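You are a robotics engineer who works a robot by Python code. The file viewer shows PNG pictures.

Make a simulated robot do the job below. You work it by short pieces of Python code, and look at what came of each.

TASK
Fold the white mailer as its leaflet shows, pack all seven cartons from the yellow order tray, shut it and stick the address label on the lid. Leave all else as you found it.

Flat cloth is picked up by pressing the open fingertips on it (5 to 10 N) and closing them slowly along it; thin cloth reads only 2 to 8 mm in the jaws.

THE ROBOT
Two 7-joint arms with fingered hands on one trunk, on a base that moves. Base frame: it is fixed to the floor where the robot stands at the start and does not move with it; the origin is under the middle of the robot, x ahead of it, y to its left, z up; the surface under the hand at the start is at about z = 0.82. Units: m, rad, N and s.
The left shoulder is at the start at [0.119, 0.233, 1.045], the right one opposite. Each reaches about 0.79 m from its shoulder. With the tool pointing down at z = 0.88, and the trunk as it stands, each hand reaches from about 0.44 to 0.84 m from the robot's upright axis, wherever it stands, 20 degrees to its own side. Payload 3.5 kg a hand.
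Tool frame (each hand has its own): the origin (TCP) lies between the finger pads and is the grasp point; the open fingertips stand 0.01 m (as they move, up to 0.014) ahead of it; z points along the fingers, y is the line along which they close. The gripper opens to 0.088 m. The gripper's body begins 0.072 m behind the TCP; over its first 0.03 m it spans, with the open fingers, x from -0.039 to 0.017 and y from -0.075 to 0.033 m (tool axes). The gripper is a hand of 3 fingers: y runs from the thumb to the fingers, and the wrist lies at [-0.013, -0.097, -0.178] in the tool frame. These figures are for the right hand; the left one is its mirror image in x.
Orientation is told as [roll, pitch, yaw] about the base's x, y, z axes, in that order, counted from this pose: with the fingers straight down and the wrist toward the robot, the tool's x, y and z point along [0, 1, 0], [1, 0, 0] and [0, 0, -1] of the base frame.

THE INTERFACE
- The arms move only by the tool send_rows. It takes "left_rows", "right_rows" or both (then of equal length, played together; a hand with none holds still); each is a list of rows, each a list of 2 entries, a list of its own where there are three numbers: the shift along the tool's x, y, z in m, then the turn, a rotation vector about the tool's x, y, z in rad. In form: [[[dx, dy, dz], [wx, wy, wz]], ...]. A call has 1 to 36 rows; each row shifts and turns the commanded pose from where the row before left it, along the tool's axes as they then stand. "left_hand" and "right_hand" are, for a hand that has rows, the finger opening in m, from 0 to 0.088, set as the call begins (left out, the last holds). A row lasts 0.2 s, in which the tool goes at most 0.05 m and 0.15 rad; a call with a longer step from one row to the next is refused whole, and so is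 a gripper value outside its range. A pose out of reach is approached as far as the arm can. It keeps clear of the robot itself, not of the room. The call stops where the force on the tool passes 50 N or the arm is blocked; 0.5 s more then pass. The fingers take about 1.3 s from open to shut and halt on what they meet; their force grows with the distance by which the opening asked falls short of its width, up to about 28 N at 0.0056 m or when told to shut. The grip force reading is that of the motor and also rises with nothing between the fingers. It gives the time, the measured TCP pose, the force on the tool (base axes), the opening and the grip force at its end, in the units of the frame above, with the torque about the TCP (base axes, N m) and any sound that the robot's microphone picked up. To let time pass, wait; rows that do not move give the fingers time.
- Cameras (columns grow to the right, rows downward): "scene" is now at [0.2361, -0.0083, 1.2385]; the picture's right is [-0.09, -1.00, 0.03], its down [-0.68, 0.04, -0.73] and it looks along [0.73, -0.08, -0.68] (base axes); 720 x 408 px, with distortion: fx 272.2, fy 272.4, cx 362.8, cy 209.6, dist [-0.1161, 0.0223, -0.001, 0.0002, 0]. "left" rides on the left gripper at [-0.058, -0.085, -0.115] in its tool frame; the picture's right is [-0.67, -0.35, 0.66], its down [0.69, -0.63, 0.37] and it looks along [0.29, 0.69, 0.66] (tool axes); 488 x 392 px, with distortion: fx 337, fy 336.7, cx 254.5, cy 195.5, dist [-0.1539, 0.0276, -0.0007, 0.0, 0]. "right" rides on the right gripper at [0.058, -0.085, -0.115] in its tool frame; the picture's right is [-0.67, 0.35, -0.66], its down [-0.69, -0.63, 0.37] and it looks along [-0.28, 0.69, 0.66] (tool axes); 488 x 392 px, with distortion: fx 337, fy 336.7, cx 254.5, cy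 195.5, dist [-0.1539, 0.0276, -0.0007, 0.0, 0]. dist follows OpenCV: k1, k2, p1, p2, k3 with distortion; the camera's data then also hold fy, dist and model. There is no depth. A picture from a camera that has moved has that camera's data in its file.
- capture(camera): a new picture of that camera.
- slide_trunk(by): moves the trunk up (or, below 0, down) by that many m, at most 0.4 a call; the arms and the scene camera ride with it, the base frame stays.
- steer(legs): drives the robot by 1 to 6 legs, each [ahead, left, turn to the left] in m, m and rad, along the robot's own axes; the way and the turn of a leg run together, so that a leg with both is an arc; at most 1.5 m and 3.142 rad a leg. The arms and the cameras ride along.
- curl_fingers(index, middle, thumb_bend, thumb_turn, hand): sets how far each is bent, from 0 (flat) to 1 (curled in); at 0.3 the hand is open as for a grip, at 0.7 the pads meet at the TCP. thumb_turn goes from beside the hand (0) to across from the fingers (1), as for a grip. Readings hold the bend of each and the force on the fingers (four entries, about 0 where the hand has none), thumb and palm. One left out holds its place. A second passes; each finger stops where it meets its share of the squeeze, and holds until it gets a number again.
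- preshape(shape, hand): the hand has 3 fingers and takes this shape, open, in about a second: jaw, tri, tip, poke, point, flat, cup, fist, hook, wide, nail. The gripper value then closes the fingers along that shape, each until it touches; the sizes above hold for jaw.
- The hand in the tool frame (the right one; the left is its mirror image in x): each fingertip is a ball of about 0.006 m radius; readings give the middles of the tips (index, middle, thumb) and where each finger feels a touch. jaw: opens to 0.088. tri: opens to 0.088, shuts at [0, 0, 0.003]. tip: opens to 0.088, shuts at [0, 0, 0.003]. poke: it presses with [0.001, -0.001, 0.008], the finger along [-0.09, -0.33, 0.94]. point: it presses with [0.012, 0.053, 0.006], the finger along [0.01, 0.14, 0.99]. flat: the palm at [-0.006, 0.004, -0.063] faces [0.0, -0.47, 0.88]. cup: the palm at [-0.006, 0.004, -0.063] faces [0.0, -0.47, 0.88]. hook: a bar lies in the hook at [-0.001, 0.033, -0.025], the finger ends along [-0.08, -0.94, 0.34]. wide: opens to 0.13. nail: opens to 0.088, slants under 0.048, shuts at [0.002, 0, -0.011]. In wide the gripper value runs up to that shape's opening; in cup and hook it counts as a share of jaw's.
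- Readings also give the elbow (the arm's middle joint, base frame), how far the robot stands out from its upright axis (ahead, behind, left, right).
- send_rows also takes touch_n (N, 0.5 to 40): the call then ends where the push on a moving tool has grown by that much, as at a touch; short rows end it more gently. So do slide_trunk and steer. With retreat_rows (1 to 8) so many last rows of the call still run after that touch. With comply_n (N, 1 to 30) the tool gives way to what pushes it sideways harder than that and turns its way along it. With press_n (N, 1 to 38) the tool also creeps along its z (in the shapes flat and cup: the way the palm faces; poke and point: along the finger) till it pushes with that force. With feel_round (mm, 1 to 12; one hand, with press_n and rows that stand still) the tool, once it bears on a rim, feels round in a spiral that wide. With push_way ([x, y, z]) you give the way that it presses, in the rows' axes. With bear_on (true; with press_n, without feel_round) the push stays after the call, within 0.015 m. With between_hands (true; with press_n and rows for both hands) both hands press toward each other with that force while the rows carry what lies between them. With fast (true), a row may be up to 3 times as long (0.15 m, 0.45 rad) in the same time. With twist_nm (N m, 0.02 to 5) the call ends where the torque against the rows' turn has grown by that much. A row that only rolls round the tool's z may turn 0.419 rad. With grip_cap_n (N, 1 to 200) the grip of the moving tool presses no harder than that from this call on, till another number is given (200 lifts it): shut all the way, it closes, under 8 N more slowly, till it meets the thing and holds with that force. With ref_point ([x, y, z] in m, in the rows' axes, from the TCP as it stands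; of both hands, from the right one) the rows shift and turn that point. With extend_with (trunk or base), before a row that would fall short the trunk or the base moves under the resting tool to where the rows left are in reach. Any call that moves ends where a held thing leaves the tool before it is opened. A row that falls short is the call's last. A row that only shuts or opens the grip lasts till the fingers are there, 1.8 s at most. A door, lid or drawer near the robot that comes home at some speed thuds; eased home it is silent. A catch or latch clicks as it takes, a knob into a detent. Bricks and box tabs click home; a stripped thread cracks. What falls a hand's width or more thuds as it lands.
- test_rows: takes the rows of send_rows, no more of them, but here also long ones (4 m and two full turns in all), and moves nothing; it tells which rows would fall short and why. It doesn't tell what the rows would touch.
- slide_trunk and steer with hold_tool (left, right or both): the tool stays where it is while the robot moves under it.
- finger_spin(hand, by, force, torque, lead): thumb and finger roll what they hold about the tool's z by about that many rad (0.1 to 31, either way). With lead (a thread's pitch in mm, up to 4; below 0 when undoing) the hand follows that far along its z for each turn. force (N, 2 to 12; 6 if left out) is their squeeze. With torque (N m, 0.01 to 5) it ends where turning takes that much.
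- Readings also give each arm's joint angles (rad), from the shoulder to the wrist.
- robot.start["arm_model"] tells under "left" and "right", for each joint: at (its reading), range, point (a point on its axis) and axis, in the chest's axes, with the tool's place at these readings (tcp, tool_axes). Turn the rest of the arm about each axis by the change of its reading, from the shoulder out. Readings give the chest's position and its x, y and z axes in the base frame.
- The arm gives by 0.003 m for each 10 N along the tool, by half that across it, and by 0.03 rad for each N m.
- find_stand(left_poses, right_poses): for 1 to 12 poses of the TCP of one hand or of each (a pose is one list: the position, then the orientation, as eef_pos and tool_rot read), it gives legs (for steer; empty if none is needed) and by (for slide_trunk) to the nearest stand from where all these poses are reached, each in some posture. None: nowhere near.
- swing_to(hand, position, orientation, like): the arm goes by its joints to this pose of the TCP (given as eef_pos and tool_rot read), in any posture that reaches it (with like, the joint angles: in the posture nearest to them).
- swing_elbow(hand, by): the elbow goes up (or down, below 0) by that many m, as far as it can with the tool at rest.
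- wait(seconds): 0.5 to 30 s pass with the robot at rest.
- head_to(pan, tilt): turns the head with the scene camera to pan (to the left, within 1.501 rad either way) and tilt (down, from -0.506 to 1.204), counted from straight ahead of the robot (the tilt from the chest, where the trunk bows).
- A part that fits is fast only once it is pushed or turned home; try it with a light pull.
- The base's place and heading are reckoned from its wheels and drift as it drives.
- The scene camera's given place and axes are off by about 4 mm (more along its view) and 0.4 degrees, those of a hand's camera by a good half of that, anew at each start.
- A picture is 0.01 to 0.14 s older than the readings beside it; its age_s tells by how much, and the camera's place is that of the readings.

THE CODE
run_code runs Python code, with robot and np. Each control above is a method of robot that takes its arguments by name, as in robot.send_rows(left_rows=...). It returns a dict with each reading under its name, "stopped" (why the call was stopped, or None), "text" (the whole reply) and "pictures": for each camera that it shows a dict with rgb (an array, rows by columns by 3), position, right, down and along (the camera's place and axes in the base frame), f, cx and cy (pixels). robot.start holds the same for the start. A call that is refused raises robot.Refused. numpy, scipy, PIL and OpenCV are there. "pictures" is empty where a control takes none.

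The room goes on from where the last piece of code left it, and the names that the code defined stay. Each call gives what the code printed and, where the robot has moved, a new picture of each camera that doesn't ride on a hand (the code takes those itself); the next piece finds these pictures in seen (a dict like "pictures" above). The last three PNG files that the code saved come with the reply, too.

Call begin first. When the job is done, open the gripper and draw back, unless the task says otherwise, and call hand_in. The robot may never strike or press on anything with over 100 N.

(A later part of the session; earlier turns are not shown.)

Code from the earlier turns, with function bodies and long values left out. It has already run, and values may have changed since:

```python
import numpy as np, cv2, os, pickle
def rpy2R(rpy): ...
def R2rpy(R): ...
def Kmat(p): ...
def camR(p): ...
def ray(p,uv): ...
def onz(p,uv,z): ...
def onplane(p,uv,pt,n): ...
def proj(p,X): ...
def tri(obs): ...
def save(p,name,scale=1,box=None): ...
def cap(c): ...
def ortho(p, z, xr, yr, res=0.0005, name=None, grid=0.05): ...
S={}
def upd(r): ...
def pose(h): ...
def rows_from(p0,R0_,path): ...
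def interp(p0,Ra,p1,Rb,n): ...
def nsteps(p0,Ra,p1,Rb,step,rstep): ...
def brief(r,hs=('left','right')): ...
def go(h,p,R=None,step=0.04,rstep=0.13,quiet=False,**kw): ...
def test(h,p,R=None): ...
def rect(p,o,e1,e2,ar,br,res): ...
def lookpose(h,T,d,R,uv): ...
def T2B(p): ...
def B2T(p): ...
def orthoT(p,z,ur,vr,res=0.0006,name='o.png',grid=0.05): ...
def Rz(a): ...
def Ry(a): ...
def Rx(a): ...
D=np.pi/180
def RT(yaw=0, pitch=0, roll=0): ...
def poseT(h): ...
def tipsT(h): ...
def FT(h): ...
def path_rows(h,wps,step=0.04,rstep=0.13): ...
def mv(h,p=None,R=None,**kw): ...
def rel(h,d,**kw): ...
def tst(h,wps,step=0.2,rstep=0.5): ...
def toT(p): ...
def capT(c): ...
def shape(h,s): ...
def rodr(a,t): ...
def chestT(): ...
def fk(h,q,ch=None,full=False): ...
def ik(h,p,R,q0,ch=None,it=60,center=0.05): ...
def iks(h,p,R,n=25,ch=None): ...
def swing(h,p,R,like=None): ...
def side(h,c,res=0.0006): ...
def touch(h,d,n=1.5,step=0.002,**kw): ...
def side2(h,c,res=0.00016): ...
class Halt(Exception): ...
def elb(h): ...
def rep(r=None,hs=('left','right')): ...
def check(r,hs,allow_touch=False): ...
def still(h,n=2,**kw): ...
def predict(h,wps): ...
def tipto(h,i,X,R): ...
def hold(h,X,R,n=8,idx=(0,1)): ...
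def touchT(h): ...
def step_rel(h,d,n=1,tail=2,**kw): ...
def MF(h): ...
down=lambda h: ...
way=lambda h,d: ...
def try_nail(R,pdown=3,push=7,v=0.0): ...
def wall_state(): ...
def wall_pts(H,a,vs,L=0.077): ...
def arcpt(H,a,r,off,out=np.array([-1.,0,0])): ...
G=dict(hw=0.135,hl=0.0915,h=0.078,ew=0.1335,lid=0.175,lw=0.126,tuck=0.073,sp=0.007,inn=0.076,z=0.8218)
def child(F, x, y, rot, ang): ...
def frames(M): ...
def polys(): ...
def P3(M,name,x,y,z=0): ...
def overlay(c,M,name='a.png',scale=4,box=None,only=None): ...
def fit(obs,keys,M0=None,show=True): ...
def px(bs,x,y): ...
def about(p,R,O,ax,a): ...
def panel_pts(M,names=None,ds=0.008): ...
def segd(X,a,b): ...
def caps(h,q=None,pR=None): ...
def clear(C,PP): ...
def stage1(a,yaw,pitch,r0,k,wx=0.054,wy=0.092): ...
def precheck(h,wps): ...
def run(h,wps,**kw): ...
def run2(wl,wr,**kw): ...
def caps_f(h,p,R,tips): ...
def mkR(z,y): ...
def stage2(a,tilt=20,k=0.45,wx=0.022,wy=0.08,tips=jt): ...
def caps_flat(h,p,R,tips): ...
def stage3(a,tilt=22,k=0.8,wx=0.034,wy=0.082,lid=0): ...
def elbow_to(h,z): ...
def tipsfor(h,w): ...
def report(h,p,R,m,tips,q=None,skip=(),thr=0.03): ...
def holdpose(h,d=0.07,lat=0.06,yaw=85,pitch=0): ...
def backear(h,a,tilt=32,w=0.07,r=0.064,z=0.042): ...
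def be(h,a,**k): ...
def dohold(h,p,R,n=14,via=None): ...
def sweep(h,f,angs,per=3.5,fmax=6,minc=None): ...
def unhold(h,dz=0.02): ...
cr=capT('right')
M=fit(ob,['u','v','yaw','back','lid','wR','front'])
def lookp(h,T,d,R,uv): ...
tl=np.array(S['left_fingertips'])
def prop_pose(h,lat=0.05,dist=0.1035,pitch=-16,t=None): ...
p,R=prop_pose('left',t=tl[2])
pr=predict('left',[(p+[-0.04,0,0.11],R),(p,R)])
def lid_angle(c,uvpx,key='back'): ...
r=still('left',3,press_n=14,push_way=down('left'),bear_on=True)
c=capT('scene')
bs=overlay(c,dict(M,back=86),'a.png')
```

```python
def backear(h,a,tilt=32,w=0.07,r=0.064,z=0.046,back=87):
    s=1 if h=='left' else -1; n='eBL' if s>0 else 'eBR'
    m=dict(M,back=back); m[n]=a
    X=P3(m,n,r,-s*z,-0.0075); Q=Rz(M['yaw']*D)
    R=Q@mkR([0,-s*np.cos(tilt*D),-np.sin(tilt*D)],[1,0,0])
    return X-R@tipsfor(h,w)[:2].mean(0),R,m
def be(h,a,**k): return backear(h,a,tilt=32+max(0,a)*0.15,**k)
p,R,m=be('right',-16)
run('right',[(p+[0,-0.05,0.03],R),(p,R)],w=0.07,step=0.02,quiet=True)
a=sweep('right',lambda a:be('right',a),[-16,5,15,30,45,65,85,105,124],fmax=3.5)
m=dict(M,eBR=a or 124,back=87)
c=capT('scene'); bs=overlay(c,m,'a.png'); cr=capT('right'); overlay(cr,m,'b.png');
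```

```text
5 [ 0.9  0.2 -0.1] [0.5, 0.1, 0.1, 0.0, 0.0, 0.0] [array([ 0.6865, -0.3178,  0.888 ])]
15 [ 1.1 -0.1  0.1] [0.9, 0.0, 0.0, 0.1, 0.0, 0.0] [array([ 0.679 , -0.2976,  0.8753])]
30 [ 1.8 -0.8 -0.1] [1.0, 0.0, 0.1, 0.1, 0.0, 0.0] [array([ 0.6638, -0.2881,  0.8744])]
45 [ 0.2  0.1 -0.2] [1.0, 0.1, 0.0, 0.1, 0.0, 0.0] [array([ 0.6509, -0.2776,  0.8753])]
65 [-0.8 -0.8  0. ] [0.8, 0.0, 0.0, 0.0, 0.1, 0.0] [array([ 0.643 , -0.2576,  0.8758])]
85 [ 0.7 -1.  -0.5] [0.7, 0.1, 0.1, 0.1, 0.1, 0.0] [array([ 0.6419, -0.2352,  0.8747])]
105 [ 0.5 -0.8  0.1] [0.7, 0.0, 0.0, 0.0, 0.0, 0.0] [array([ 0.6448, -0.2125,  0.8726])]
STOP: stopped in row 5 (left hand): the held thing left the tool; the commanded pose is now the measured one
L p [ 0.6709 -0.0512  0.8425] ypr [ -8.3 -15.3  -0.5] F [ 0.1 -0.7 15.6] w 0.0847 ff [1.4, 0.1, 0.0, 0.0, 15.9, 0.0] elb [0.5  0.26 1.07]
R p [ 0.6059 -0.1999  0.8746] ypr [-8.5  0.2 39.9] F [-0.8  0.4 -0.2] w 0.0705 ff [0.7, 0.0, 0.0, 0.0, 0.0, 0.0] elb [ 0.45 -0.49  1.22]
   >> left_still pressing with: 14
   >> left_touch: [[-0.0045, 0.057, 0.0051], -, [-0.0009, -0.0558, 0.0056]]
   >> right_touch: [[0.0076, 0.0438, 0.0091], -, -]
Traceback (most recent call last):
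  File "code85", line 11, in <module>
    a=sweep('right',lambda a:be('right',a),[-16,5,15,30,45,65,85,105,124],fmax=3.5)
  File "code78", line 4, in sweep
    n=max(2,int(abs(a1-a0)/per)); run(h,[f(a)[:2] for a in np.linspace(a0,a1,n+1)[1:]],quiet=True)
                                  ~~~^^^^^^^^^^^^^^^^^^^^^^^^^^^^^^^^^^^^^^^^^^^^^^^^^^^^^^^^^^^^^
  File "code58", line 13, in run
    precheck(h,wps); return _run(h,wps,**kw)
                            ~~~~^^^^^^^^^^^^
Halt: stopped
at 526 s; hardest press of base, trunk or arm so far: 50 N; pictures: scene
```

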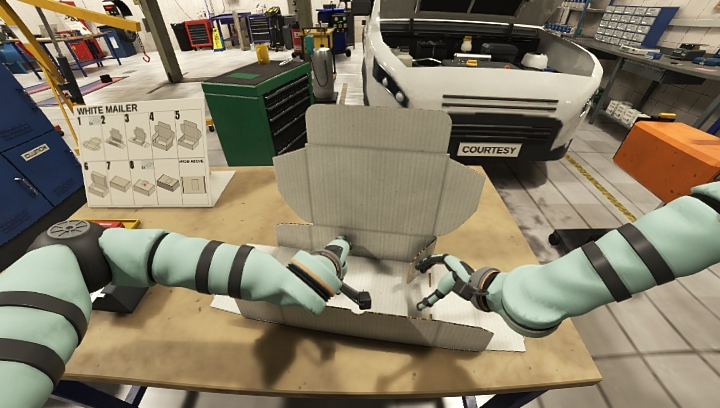

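```python
def soft(fn,*a,**k):
    for i in range(3):
        try: return fn(*a,**k)
        except Halt:
            if 'held thing left' not in (S['stopped'] or ''): raise
    raise Halt('held thing, thrice')
def sweep(h,f,angs,per=3.5,fmax=6,minc=None):
    for a0,a1 in zip(angs[:-1],angs[1:]):
        n=max(2,int(abs(a1-a0)/per)); A=np.linspace(a0,a1,n+1)[1:]
        def do():
            p=poseT(h)[0]; wp=[f(a)[:2] for a in A]; d=[np.linalg.norm(w[0]-p) for w in wp]; i=int(np.argmin(d)) if do.k else 0; do.k+=1
            return run(h,wp[i:],quiet=True)
        do.k=0; soft(do)
        ff=S[h+'_finger forces']; print(round(a1),FT(h).round(1),ff,[t for t in touchT(h) if t is not None])
        if max(ff)>fmax or np.linalg.norm(FT(h))>fmax+2: print('halt: force'); return a1
        if minc is not None and a1>=minc and max(ff)<0.25: print('halt: no contact'); return a1
    return None
soft(mv,'right',*be('right',124)[:2],quiet=True); upd(robot.wait(seconds=1)); print(touchT('right'))
m=dict(M,eBR=124,back=87); cr=capT('right'); overlay(cr,m,'b.png')
sweep('right',lambda a:be('right',a),[124,100,90,80,68],per=6)
p,R=poseT('right'); soft(mv,'right',p+[0,-0.04,0.03],quiet=True)
M.update(eBR=86); m=dict(M,back=85)
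c=capT('scene'); bs=overlay(c,m,'a.png'); print(bs); cr=capT('right'); overlay(cr,m,'c.png');
```

```text
[array([ 0.6561, -0.1926,  0.8725]), None, None]
STOP: stopped in row 3 (left hand): the held thing left the tool; the commanded pose is now the measured one
L p [ 0.67   -0.0515  0.8436] ypr [ -8.3 -15.3  -0.5] F [ 0.5 -0.3 15.2] w 0.0853 ff [0.3, 0.1, 0.1, 0.0, 15.0, 0.0] elb [0.5  0.26 1.07]
R p [ 0.6046 -0.2023  0.8747] ypr [-8.7  0.1 40.2] F [ 0.1 -0.1  0.1] w 0.0719 ff [0.5, 0.0, 0.0, 0.0, 0.0, 0.0] elb [ 0.44 -0.49  1.22]
   >> left_still pressing with: 14
   >> left_touch: [[-0.0031, 0.0571, 0.0045], -, [-0.0011, -0.0547, 0.0061]]
   >> right_touch: [[0.0069, 0.0439, 0.0084], -, -]
100 [-0.2 -0.8  0.1] [0.2, 0.1, 0.1, 0.1, 0.0, 0.0] []
90 [ 0.2 -0.8  0.2] [0.1, 0.1, 0.1, 0.0, 0.0, 0.1] []
80 [-0.3  0.2  0.3] [0.0, 0.0, 0.1, 0.1, 0.1, 0.0] []
68 [ 0.  -0.1  0.7] [0.0, 0.0, 0.0, 0.0, 0.0, 0.1] []
((np.int64(192), np.int64(87), np.int64(542), np.int64(372)), np.float64(3.508771929824561))
at 533 s; hardest press of base, trunk or arm so far: 50 N; pictures: scene, b.png, a.png, c.png
```

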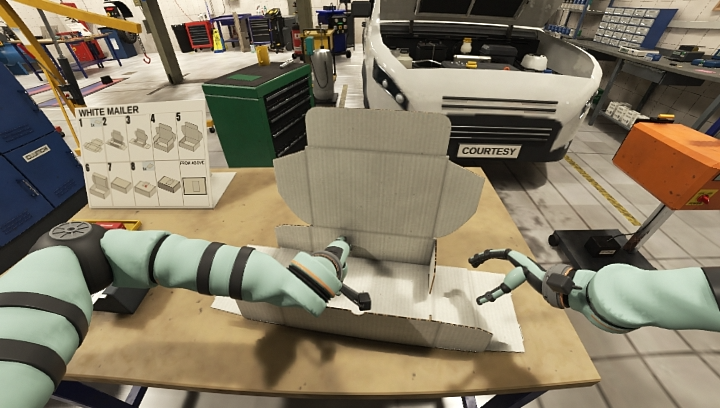

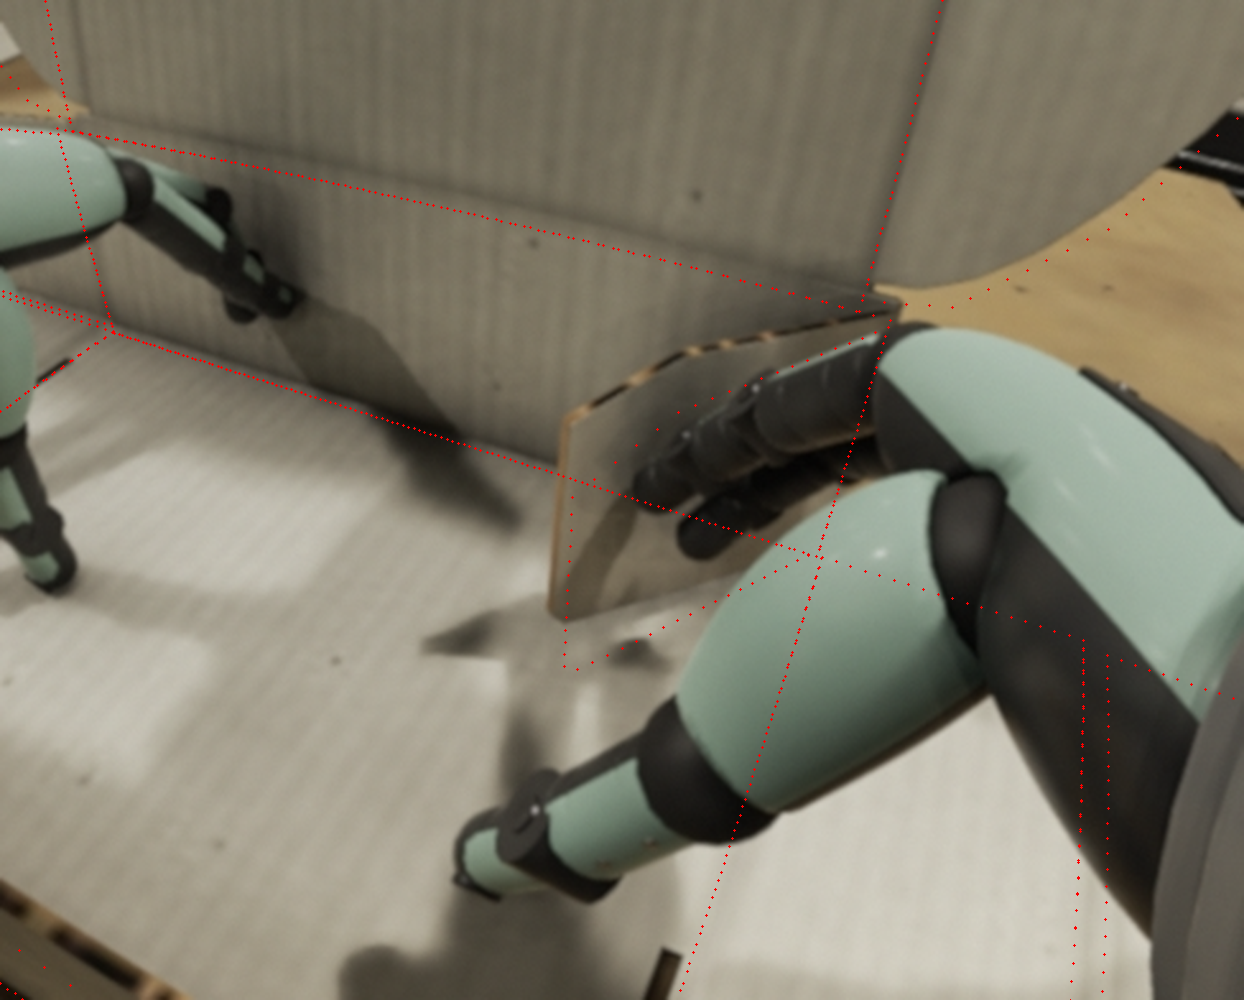

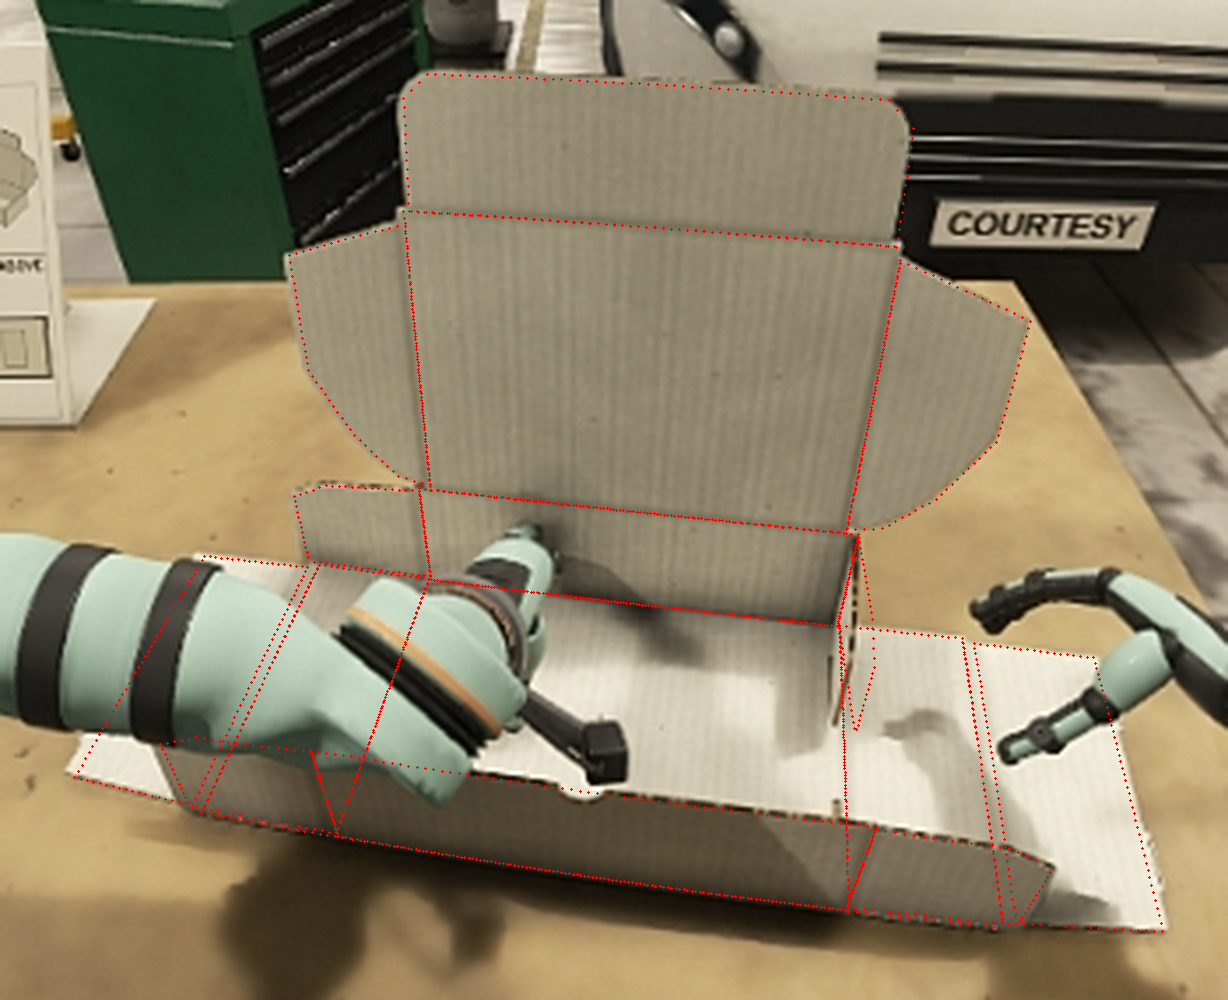

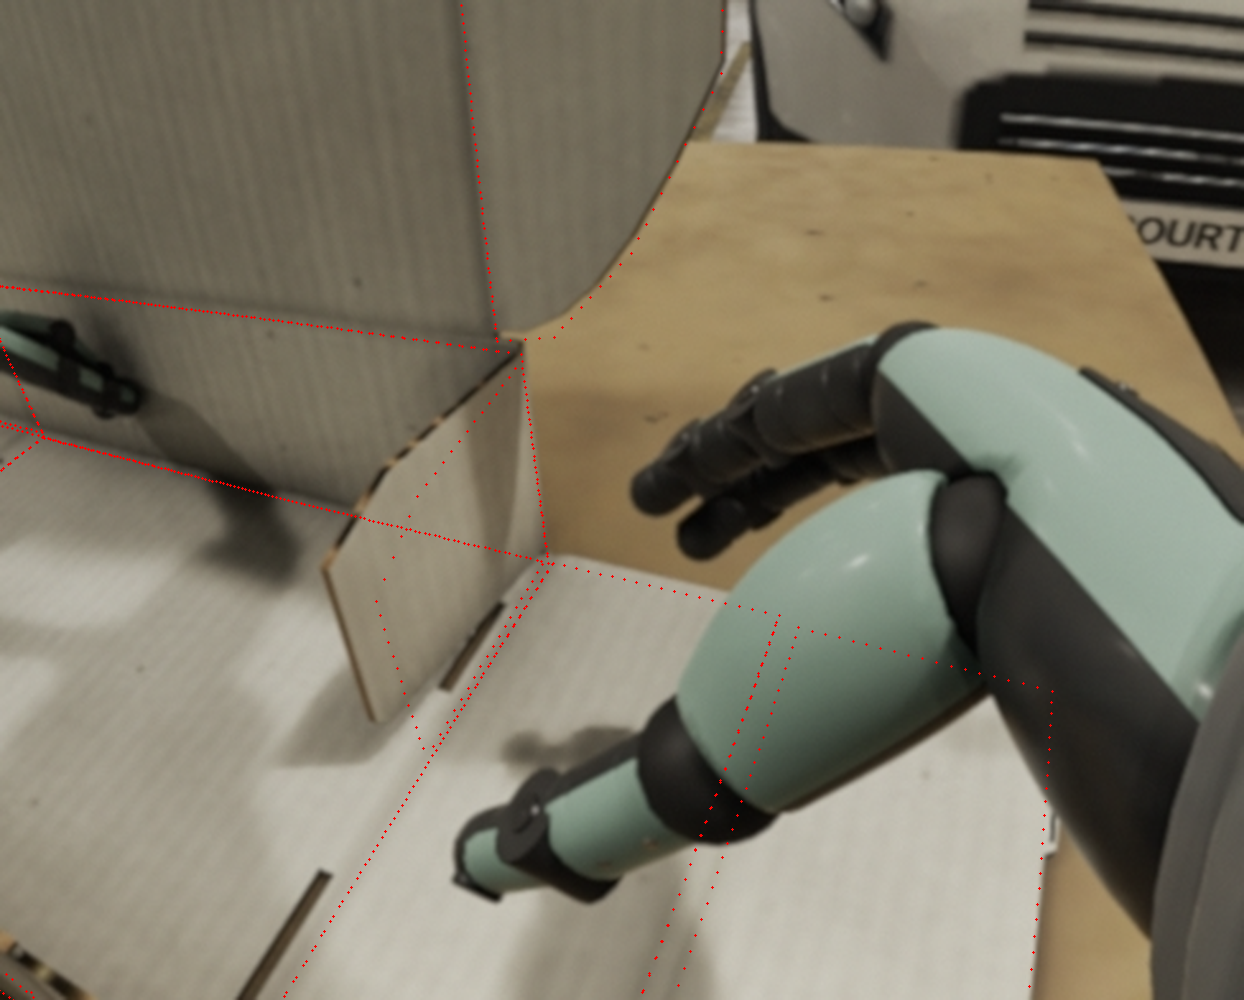

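```python
M.update(eBR=94,back=85)
p,R=poseT('right'); soft(mv,'right',p+[-0.03,-0.04,0.06],quiet=True)
upd(robot.curl_fingers(index=0.13,middle=0.1,thumb_bend=0.1,hand='right')); upd(robot.wait(seconds=1)); tr=np.array(S['right_fingertips']); print(tr)
def frontear(h,a,t,r=0.066,z=0.026,pitch=4,front=92):
    s=1 if h=='left' else -1; n='eFL' if s>0 else 'eFR'
    m=dict(M,front=front); m[n]=a; psi=38+0.35*max(a,0)
    R=RT(-s*psi+M['yaw'],pitch); o,Re=frames(m)[n]; rel_=t[:2]@R.T; i=int(np.argmax(rel_@Re[:,2])); w=np.clip(0.5+(rel_[0]-rel_[1])@Re[:,2]/0.012,0,1)
    mid=w*rel_[0]+(1-w)*rel_[1]; X=P3(m,n,r,s*z,-0.0078); p=X-mid; p-=Re[:,2]*((rel_[i]-mid)@Re[:,2])
    return p,R,m
fe=lambda a:frontear('right',a,tr)
print(predict('right',[(fe(-15)[0]+[0,0,0.08],fe(-15)[1])]+[fe(a)[:2] for a in(-15,30,60,90,122)]))
def hand_gap(pR_l,tl,pR_r,tr):
    A=caps('left',None,pR_l); A.update(caps_f('left',*pR_l,tl)); B=caps('right',None,pR_r); B.update(caps_f('right',*pR_r,tr)); best=(9,)
    for ka,(a,b,r) in A.items():
        X=a+(b-a)*np.linspace(0,1,8)[:,None]
        for kb,(c_,d_,r2) in B.items(): best=min(best,(round(float(segd(X,c_,d_).min()-r-r2),3),ka,kb))
    return best
for a in(-15,0,45,90,122):
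    p,R,m=fe(a); m['eFR']=max(a,0); print(a,report('right',p,R,m,tr),hand_gap(poseT('left'),S['left_fingertips'],(p,R),tr))
```

```text
L p [ 0.6702 -0.052   0.8436] ypr [ -8.3 -15.4  -0.2] F [-0.2 -0.1 14.9] w 0.0841 ff [1.7, 0.0, 0.1, 0.1, 14.5, 0.0] elb [0.5  0.26 1.07]
R p [ 0.5832 -0.3174  0.933 ] ypr [-8.4 -0.3 48.2] F [ 0.9 -1.2 -0.5] w 0.0715 ff [0.0, 0.0, 0.0, 0.0, 0.0, 0.1] elb [ 0.29 -0.6   1.21]
   >> left_still pressing with: 14
   >> left_touch: [[-0.0041, 0.0561, 0.0047], -, [-0.0009, -0.0557, 0.0063]]
   >> right hand out of reach, approached as far as the arm can: row 2 (row 2: joint 3, 5 at its end (1 is at the shoulder); short by 0.041 m and 0.0 rad)
Traceback (most recent call last):
  File "code87", line 3, in <module>
    p,R=poseT('right'); soft(mv,'right',p+[-0.03,-0.04,0.06],quiet=True)
                        ~~~~^^^^^^^^^^^^^^^^^^^^^^^^^^^^^^^^^^^^^^^^^^^^
  File "code86", line 4, in soft
    try: return fn(*a,**k)
                ~~^^^^^^^^
  File "code58", line 13, in run
    precheck(h,wps); return _run(h,wps,**kw)
                            ~~~~^^^^^^^^^^^^
Halt: reach/lean
at 534 s; hardest press of base, trunk or arm so far: 50 N; pictures: scene
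```

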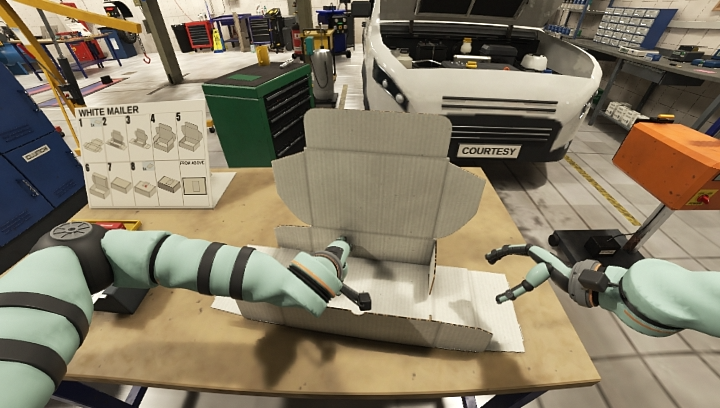

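```python
q0=np.array(S['right_joint angles']); print(q0)
pt=np.array([0.56,-0.36,0.98]); Rt=RT(30,4)
def swing_check(h,q1,m,n=12,verbose=True):
    q0=np.array(S[h+'_joint angles']); PP=panel_pts(m); worst=(9,); zmin=9
    for t in np.linspace(0,1,n):
        q=q0+(q1-q0)*t; p,R=fk(h,q); C=caps(h,q); C.update(caps_f(h,p,R,S[h+'_fingertips'])); d=clear(C,PP); k=min(d,key=lambda k:d[k][0]); worst=min(worst,(d[k][0],k,d[k][1],round(t,2)))
        zmin=min(zmin,min(min(a[2],b[2])-r for a,b,r in C.values()))
    return worst,round(zmin,3)
for q,mg,e in iks('right',pt,Rt,20): print(q.round(2),round(mg,2),e.round(2),swing_check('right',q,M))
```

```text
[ 2.323  1.766 -2.587  2.34   2.854  0.23  -0.29 ]
[-0.32  2.13  0.56  2.18  2.02 -0.83  0.55] 0.33 [ 0.27 -0.58  1.24] ((0.05, 'tht', 'eFR', np.float64(0.0)), np.float64(0.921))
[ 0.69  1.51 -0.17  2.25  1.96 -1.53  0.85] 0.26 [ 0.3  -0.62  1.09] ((0.047, 'mid', 'front', np.float64(0.64)), np.float64(0.921))
[ 1.74  1.82 -1.44  2.3   1.9  -1.04  0.69] 0.21 [ 0.28 -0.61  1.2 ] ((0.05, 'tht', 'eFR', np.float64(0.0)), np.float64(0.921))
[ 0.65  1.18  0.04  2.25 -2.42  1.98  2.85] 0.15 [ 0.33 -0.59  1.01] ((0.039, 'mid', 'wR', np.float64(0.09)), np.float64(0.921))
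[ 2.37 -0.26  2.14  2.29 -0.63 -2.01 -1.36] 0.15 [ 0.44 -0.13  1.21] ((0.05, 'tht', 'eFR', np.float64(0.0)), np.float64(0.921))
[ 2.34 -0.27  2.11  2.29  1.17  2.05  0.43] 0.13 [ 0.44 -0.13  1.2 ] ((0.05, 'tht', 'eFR', np.float64(0.0)), np.float64(0.921))
at 534 s; hardest press of base, trunk or arm so far: 50 N; pictures: none, as the robot has not moved
```

```python
soft(swing,'right',pt,Rt,[1.5,1.7,-1.1,2.3,1.9,-1.15,0.72])
r=upd(robot.steer(legs=[[-0.06,0,0]],hold_tool='both')); rep(r)
r=soft(still,'left',3,press_n=14,push_way=down('left'),bear_on=True)
upd(robot.curl_fingers(index=0.13,middle=0.1,thumb_bend=0.1,hand='right')); upd(robot.wait(seconds=1)); tr=np.array(S['right_fingertips']); print(tr)
def frontear(h,a,t,r=0.066,z=0.026,pitch=4,front=92):
    s=1 if h=='left' else -1; n='eFL' if s>0 else 'eFR'
    m=dict(M,front=front); m[n]=a; psi=38+0.35*max(a,0)
    R=RT(-s*psi+M['yaw'],pitch); o,Re=frames(m)[n]; rel_=t[:2]@R.T; i=int(np.argmax(rel_@Re[:,2])); w=np.clip(0.5+(rel_[0]-rel_[1])@Re[:,2]/0.012,0,1)
    mid=w*rel_[0]+(1-w)*rel_[1]; X=P3(m,n,r,s*z,-0.0078); p=X-mid; p-=Re[:,2]*((rel_[i]-mid)@Re[:,2])
    return p,R,m
fe=lambda a:frontear('right',a,tr)
print(predict('right',[(fe(-15)[0]+[0,0,0.08],fe(-15)[1]),fe(-15)[:2]]),predict('right',[(fe(-15)[0]+[0,0,0.08],fe(-15)[1])]+[fe(a)[:2] for a in(-15,30,60,90,122)]))
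def hand_gap(pR_l,tl,pR_r,tr):
    A=caps('left',None,pR_l); A.update(caps_f('left',*pR_l,tl)); B=caps('right',None,pR_r); B.update(caps_f('right',*pR_r,tr)); best=(9,)
    for ka,(a,b,r) in A.items():
        X=a+(b-a)*np.linspace(0,1,8)[:,None]
        for kb,(c_,d_,r2) in B.items(): best=min(best,(round(float(segd(X,c_,d_).min()-r-r2),3),ka,kb))
    return best
for a in(-15,0,45,90,122):
    p,R,m=fe(a); m['eFR']=max(a,0); print(a,report('right',p,R,m,tr),hand_gap(poseT('left'),S['left_fingertips'],(p,R),tr))
c=capT('scene'); bs=overlay(c,M,'a.png'); print(bs)
```

```text
R p [ 0.5596 -0.3606  0.9809] ypr [30.   4.1  0. ] F [ 0.8 -0.  -0.7] w 0.0715 ff [0.0, 0.0, 0.1, 0.1, 0.0, 0.0] elb [ 0.28 -0.61  1.19]
   >> left_still pressing with: 14
   >> left_touch: [[-0.0039, 0.0558, 0.0047], -, [-0.0008, -0.0559, 0.0066]]
q [1.442, 1.826, -1.082, 2.314, 1.939, -1.101, 0.71] elbow [ 0.2847 -0.6094  1.1868]
L p [ 0.6705 -0.0517  0.8436] ypr [ -8.4 -15.4  -0.2] F [-1.7 -0.1 15. ] w 0.0866 ff [2.0, 0.0, 0.1, 0.0, 13.9, 0.1] elb [0.45 0.24 1.07]
R p [ 0.5602 -0.3609  0.9806] ypr [30.   4.1  0.1] F [-0.2  0.2  0.1] w 0.0715 ff [0.1, 0.0, 0.0, 0.0, 0.0, 0.0] elb [ 0.27 -0.6   1.17]
   >> left_still pressing with: 14
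   >> left_touch: [[-0.0041, 0.0578, 0.0041], -, [-0.0014, -0.0555, 0.0055]]
[[ 0.0068  0.0662 -0.0062]
 [-0.0102  0.0772 -0.0066]
 [-0.0036 -0.0617 -0.0045]]
{'elb': array([ 0.25, -0.61,  1.13]), 'zmin': np.float64(1.126), 'margin': 0.01, 'err': np.float64(0.098), 'q': array([ 1.06,  1.63, -1.2 ,  2.5 ,  1.05, -1.08,  1.36])} {'elb': array([ 0.36, -0.55,  1.09]), 'zmin': np.float64(1.088), 'margin': 0.01, 'err': np.float64(0.098), 'q': array([ 1.32,  1.22, -1.25,  1.85,  1.99, -0.97, -0.19])}
-15 {'mid': (0.018, 'eFR')} (0.172, 'cam', 'idx')
0 {'idx': (0.02, 'eFR'), 'mid': (0.003, 'eFR')} (0.173, 'cam', 'idx')
45 {'idx': (0.015, 'eFR'), 'mid': (0.003, 'eFR')} (0.167, 'cam', 'idx')
90 {'idx': (0.005, 'eFR'), 'mid': (0.002, 'eFR'), 'tht': (0.024, 'iR')} (0.139, 'cam', 'idx')
122 {'palm': (0.028, 'eFR'), 'idx': (0.001, 'eFR'), 'mid': (0.004, 'eFR'), 'tht': (0.025, 'iR')} (0.109, 'cam', 'idx')
((np.int64(203), np.int64(77), np.int64(530), np.int64(341)), np.float64(3.787878787878788))
at 542 s; hardest press of base, trunk or arm so far: 50 N; pictures: scene, a.png
```

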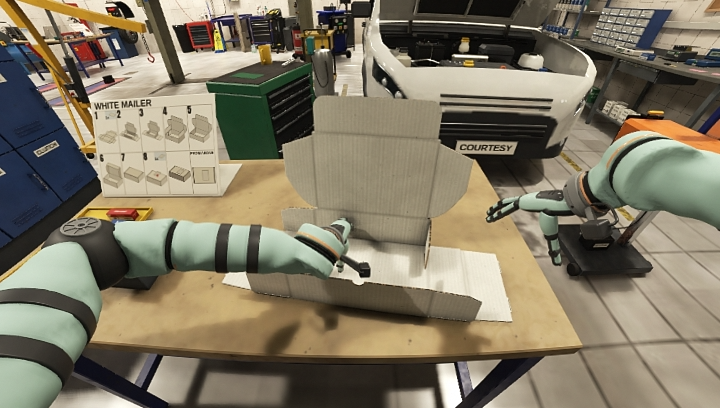

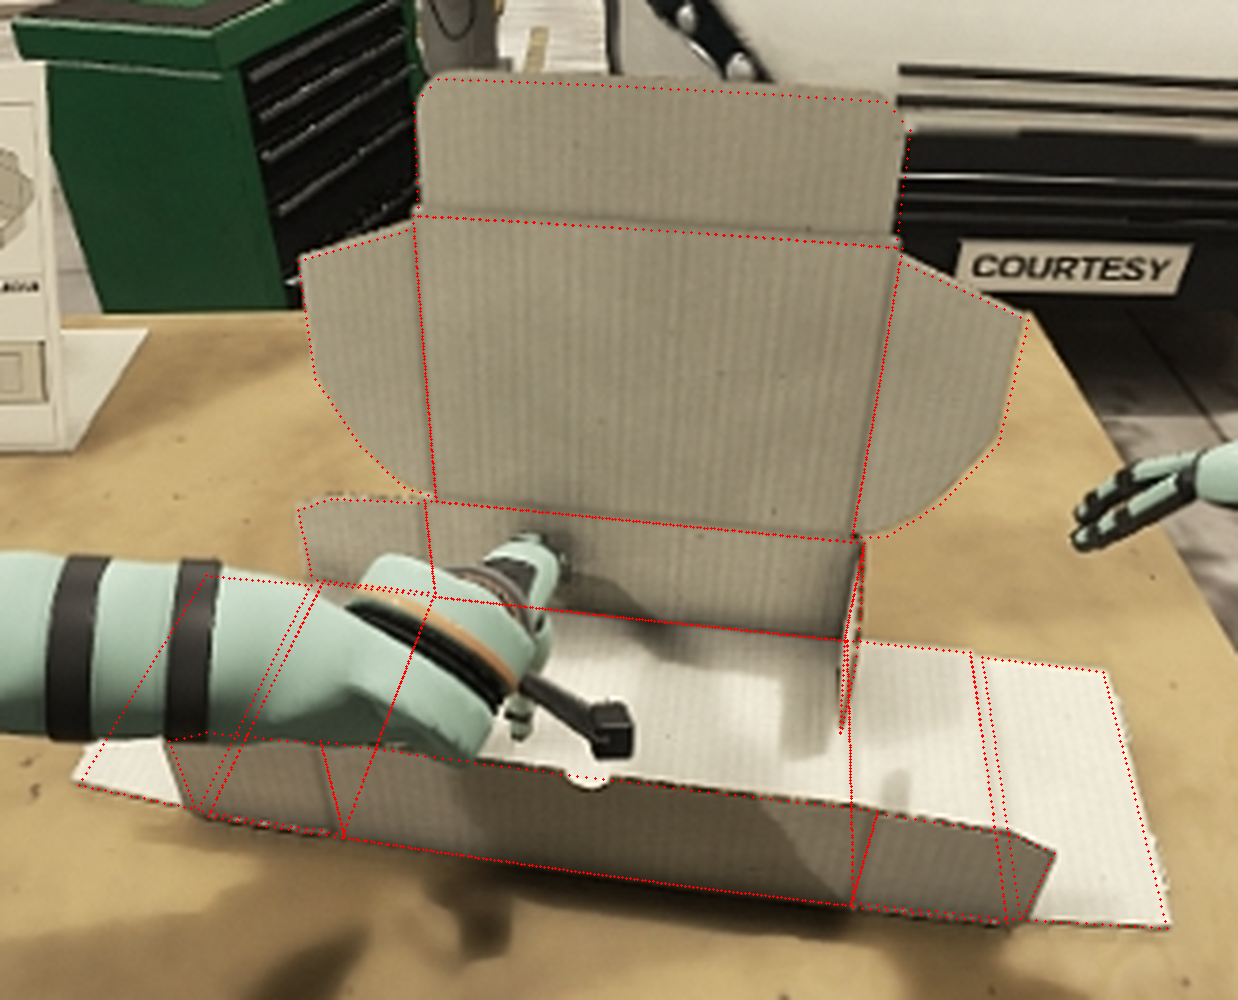

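```python
def frontear(h,a,t,r=0.066,z=0.026,pitch=18,front=92):
    s=1 if h=='left' else -1; n='eFL' if s>0 else 'eFR'
    m=dict(M,front=front); m[n]=a; psi=58+0.18*max(a,0)
    R=RT(-s*psi+M['yaw'],pitch); o,Re=frames(m)[n]; rel_=t[:2]@R.T; i=int(np.argmax(rel_@Re[:,2])); w=np.clip(0.5+(rel_[0]-rel_[1])@Re[:,2]/0.012,0,1)
    mid=w*rel_[0]+(1-w)*rel_[1]; X=P3(m,n,r,s*z,-0.0078); p=X-mid; p-=Re[:,2]*((rel_[i]-mid)@Re[:,2])
    return p,R,m
pr=predict('right',[(fe(-15)[0]+[0,0,0.08],fe(-15)[1]),fe(-15)[:2]]); print(pr,predict('right',[(fe(-15)[0]+[0,0,0.08],fe(-15)[1])]+[fe(a)[:2] for a in(-15,30,60,90,122)]))
for a in(-15,0,45,90,122):
    p,R,m=fe(a); m['eFR']=max(a,0); print(a,report('right',p,R,m,tr),hand_gap(poseT('left'),S['left_fingertips'],(p,R),tr))
assert pr['err']<0.002
soft(run,'right',[(fe(-15)[0]+[0,0,0.09],fe(-15)[1]),fe(-15)[:2]],step=0.025)
a=sweep('right',fe,[-15,5,14,24,40,60,80,100,120],fmax=3.0)
m=dict(M,eFR=a or 120,front=92)
c=capT('scene'); bs=overlay(c,m,'a.png'); cr=capT('right'); overlay(cr,m,'b.png');
```

```text
{'elb': array([ 0.28, -0.6 ,  1.14]), 'zmin': np.float64(1.137), 'margin': 0.08, 'err': np.float64(0.0), 'q': array([ 1.27,  1.58, -1.22,  2.43,  1.71, -1.18,  0.67])} {'elb': array([ 0.39, -0.52,  1.09]), 'zmin': np.float64(1.092), 'margin': 0.08, 'err': np.float64(0.0), 'q': array([ 1.42,  1.11, -1.23,  1.81,  1.99, -1.35,  0.12])}
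-15 {'mid': (0.018, 'eFR')} (0.171, 'cam', 'mid')
0 {'idx': (0.022, 'eFR'), 'mid': (0.003, 'eFR')} (0.172, 'cam', 'palm')
45 {'idx': (0.018, 'eFR'), 'mid': (0.003, 'eFR')} (0.161, 'cam', 'palm')
90 {'palm': (0.029, 'eFR'), 'idx': (0.006, 'eFR'), 'mid': (0.003, 'eFR')} (0.128, 'cam', 'palm')
122 {'palm': (0.021, 'eFR'), 'idx': (0.001, 'eFR'), 'mid': (0.005, 'eFR')} (0.095, 'cam', 'palm')
R p [ 0.4301 -0.3218  0.8649] ypr [49.3 18.1 -0.2] F [-0.3  0.2 -0.4] w 0.1145 ff [0.0, 0.0, 0.0, 0.1, 0.1, 0.0] elb [ 0.28 -0.6   1.14]
   >> left_still pressing with: 14
   >> left_touch: [[-0.0046, 0.0591, 0.0041], -, [-0.0011, -0.0569, 0.0063]]
5 [-0.6  0.7  0. ] [0.0, 0.5, 0.0, 0.0, 0.1, 0.0] [array([ 0.5129, -0.276 ,  0.8424])]
14 [-2.   0.1  1.2] [0.1, 2.3, 0.0, 0.0, 0.0, 0.1] [array([ 0.5205, -0.279 ,  0.8505])]
24 [-2.5 -2.8  0.5] [0.1, 3.2, 0.0, 0.0, 0.0, 0.0] [array([ 0.5349, -0.274 ,  0.8483])]
halt: force
at 548 s; hardest press of base, trunk or arm so far: 50 N; pictures: scene, a.png, b.png
```

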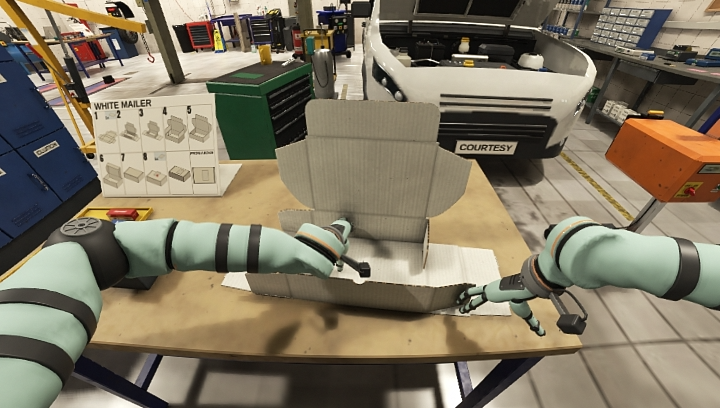

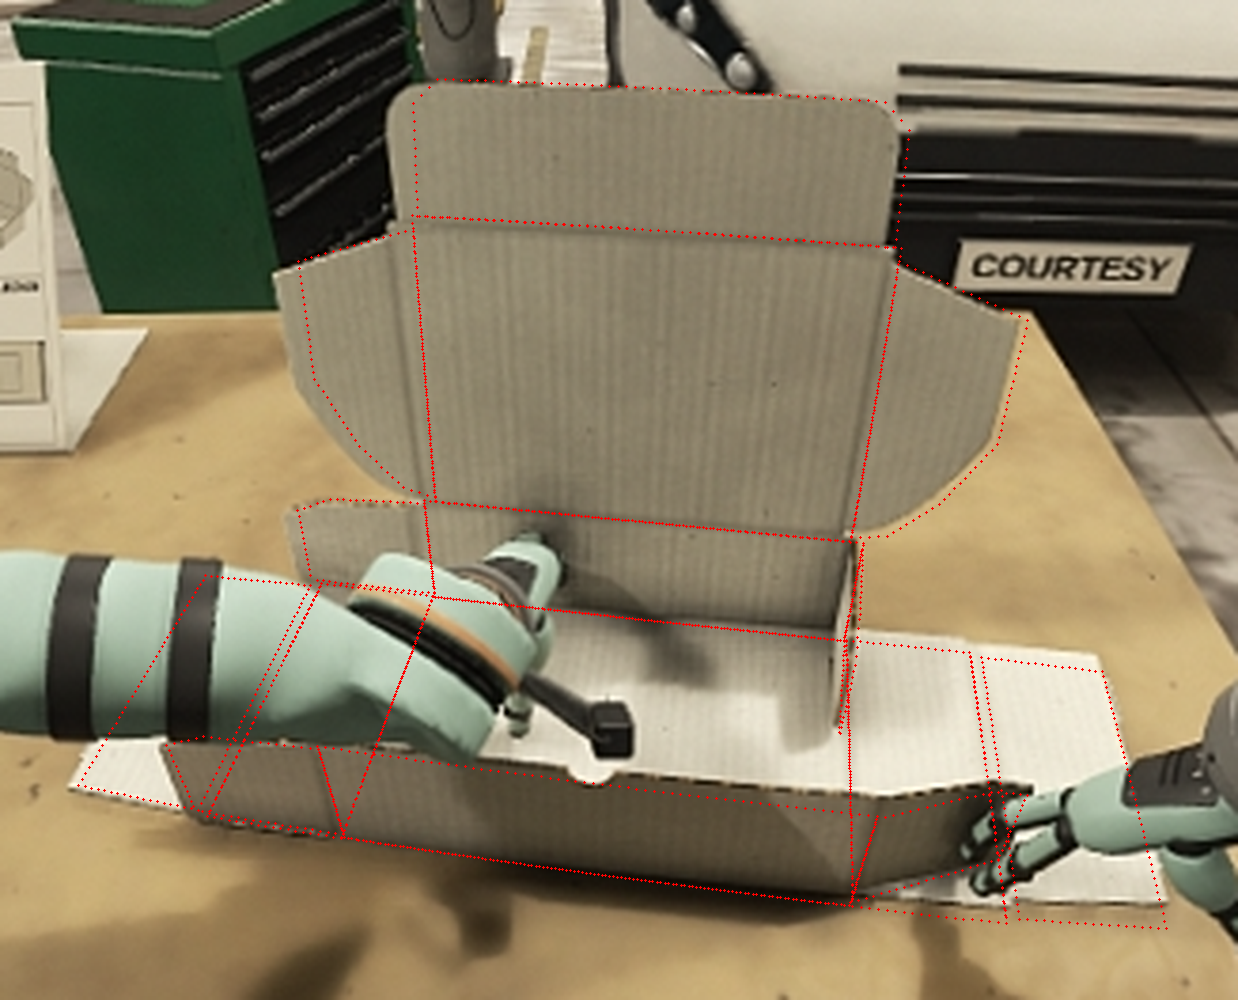

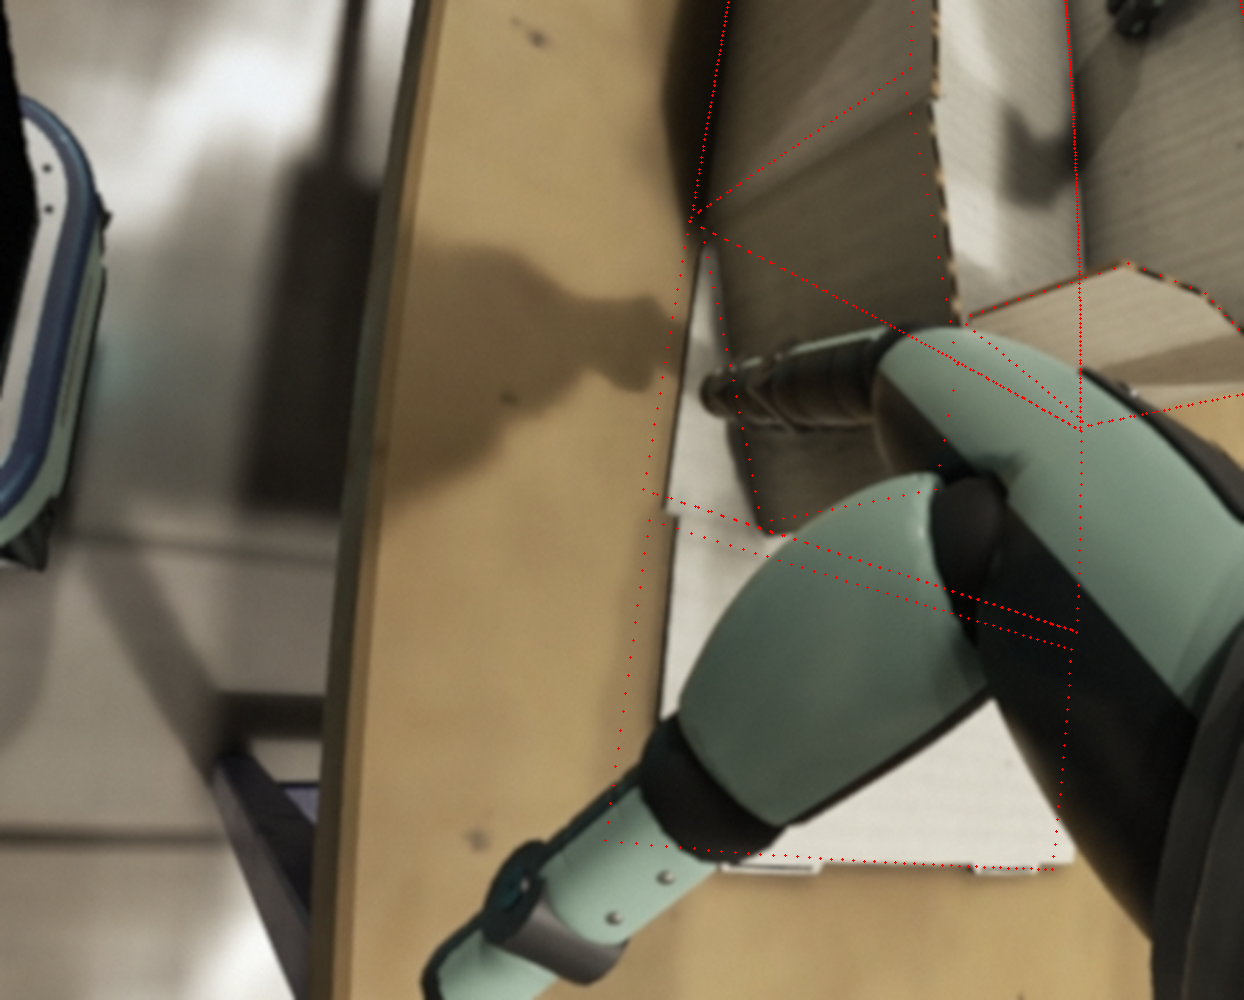

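```python
M.update(yaw=-6.9,u=0.630,v=-0.094,back=86)
a=sweep('right',fe,[24,30,40,60,80,100,120],fmax=4.0)
m=dict(M,eFR=a or 120,front=92)
c=capT('scene'); bs=overlay(c,m,'a.png'); cr=capT('right'); overlay(cr,m,'b.png');
```

```text
30 [-2.1 -1.3 -0.7] [0.0, 2.6, 0.0, 0.0, 0.0, 0.0] [array([ 0.5495, -0.2814,  0.8462])]
STOP: stopped in row 2 (left hand): the held thing left the tool; the commanded pose is now the measured one
L p [ 0.6707 -0.0529  0.8436] ypr [ -8.5 -15.5  -0.1] F [ 1.2 -0.5 13.8] w 0.0829 ff [0.2, 0.3, 0.1, 0.0, 14.5, 0.0] elb [0.45 0.25 1.07]
R p [ 0.5035 -0.3353  0.8637] ypr [58.2 17.9 -0.4] F [-0.6 -0.   0.1] w 0.1152 ff [0.0, 0.4, 0.0, 0.0, 0.1, 0.0] elb [ 0.31 -0.58  1.12]
   >> left_still pressing with: 14
   >> left_touch: [-, -, [0.0018, -0.0537, 0.007]]
   >> right_touch: [-, [-0.0106, 0.0821, -0.0092], -]
40 [-1.   0.6 -0.7] [0.0, 1.2, 0.0, 0.1, 0.0, 0.0] [array([ 0.5582, -0.2738,  0.8478])]
STOP: stopped in row 2 (left hand): the held thing left the tool; the commanded pose is now the measured one
L p [ 0.6707 -0.0528  0.8436] ypr [ -8.4 -15.5  -0.2] F [ 1.8 -1.  14.6] w 0.0812 ff [0.0, 0.0, 0.0, 0.0, 14.3, 0.0] elb [0.45 0.25 1.07]
R p [ 0.5073 -0.3329  0.8652] ypr [58.6 18.   0.2] F [-0.6 -1.4  1.1] w 0.1155 ff [0.0, 1.0, 0.0, 0.0, 0.0, 0.1] elb [ 0.32 -0.59  1.12]
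   >> left_still pressing with: 14
   >> left_touch: [-, -, [0.0015, -0.0522, 0.0068]]
   >> right_touch: [-, [-0.0045, 0.0841, -0.0135], -]
60 [-1.8 -2.5 -0.7] [0.0, 2.0, 0.0, 0.1, 0.1, 0.1] [array([ 0.5679, -0.2482,  0.8502])]
80 [-0.2  0.3  0.4] [0.1, 0.0, 0.0, 0.0, 0.0, 0.1] []
100 [-0.5 -2.6 -0.6] [1.3, 0.0, 0.0, 0.0, 0.0, 0.0] [array([ 0.5769, -0.2101,  0.849 ])]
120 [ 1.3 -1.1  0.5] [0.9, 0.1, 0.0, 0.0, 0.0, 0.0] [array([ 0.5847, -0.1794,  0.8487])]
at 559 s; hardest press of base, trunk or arm so far: 50 N; pictures: scene, a.png, b.png
```

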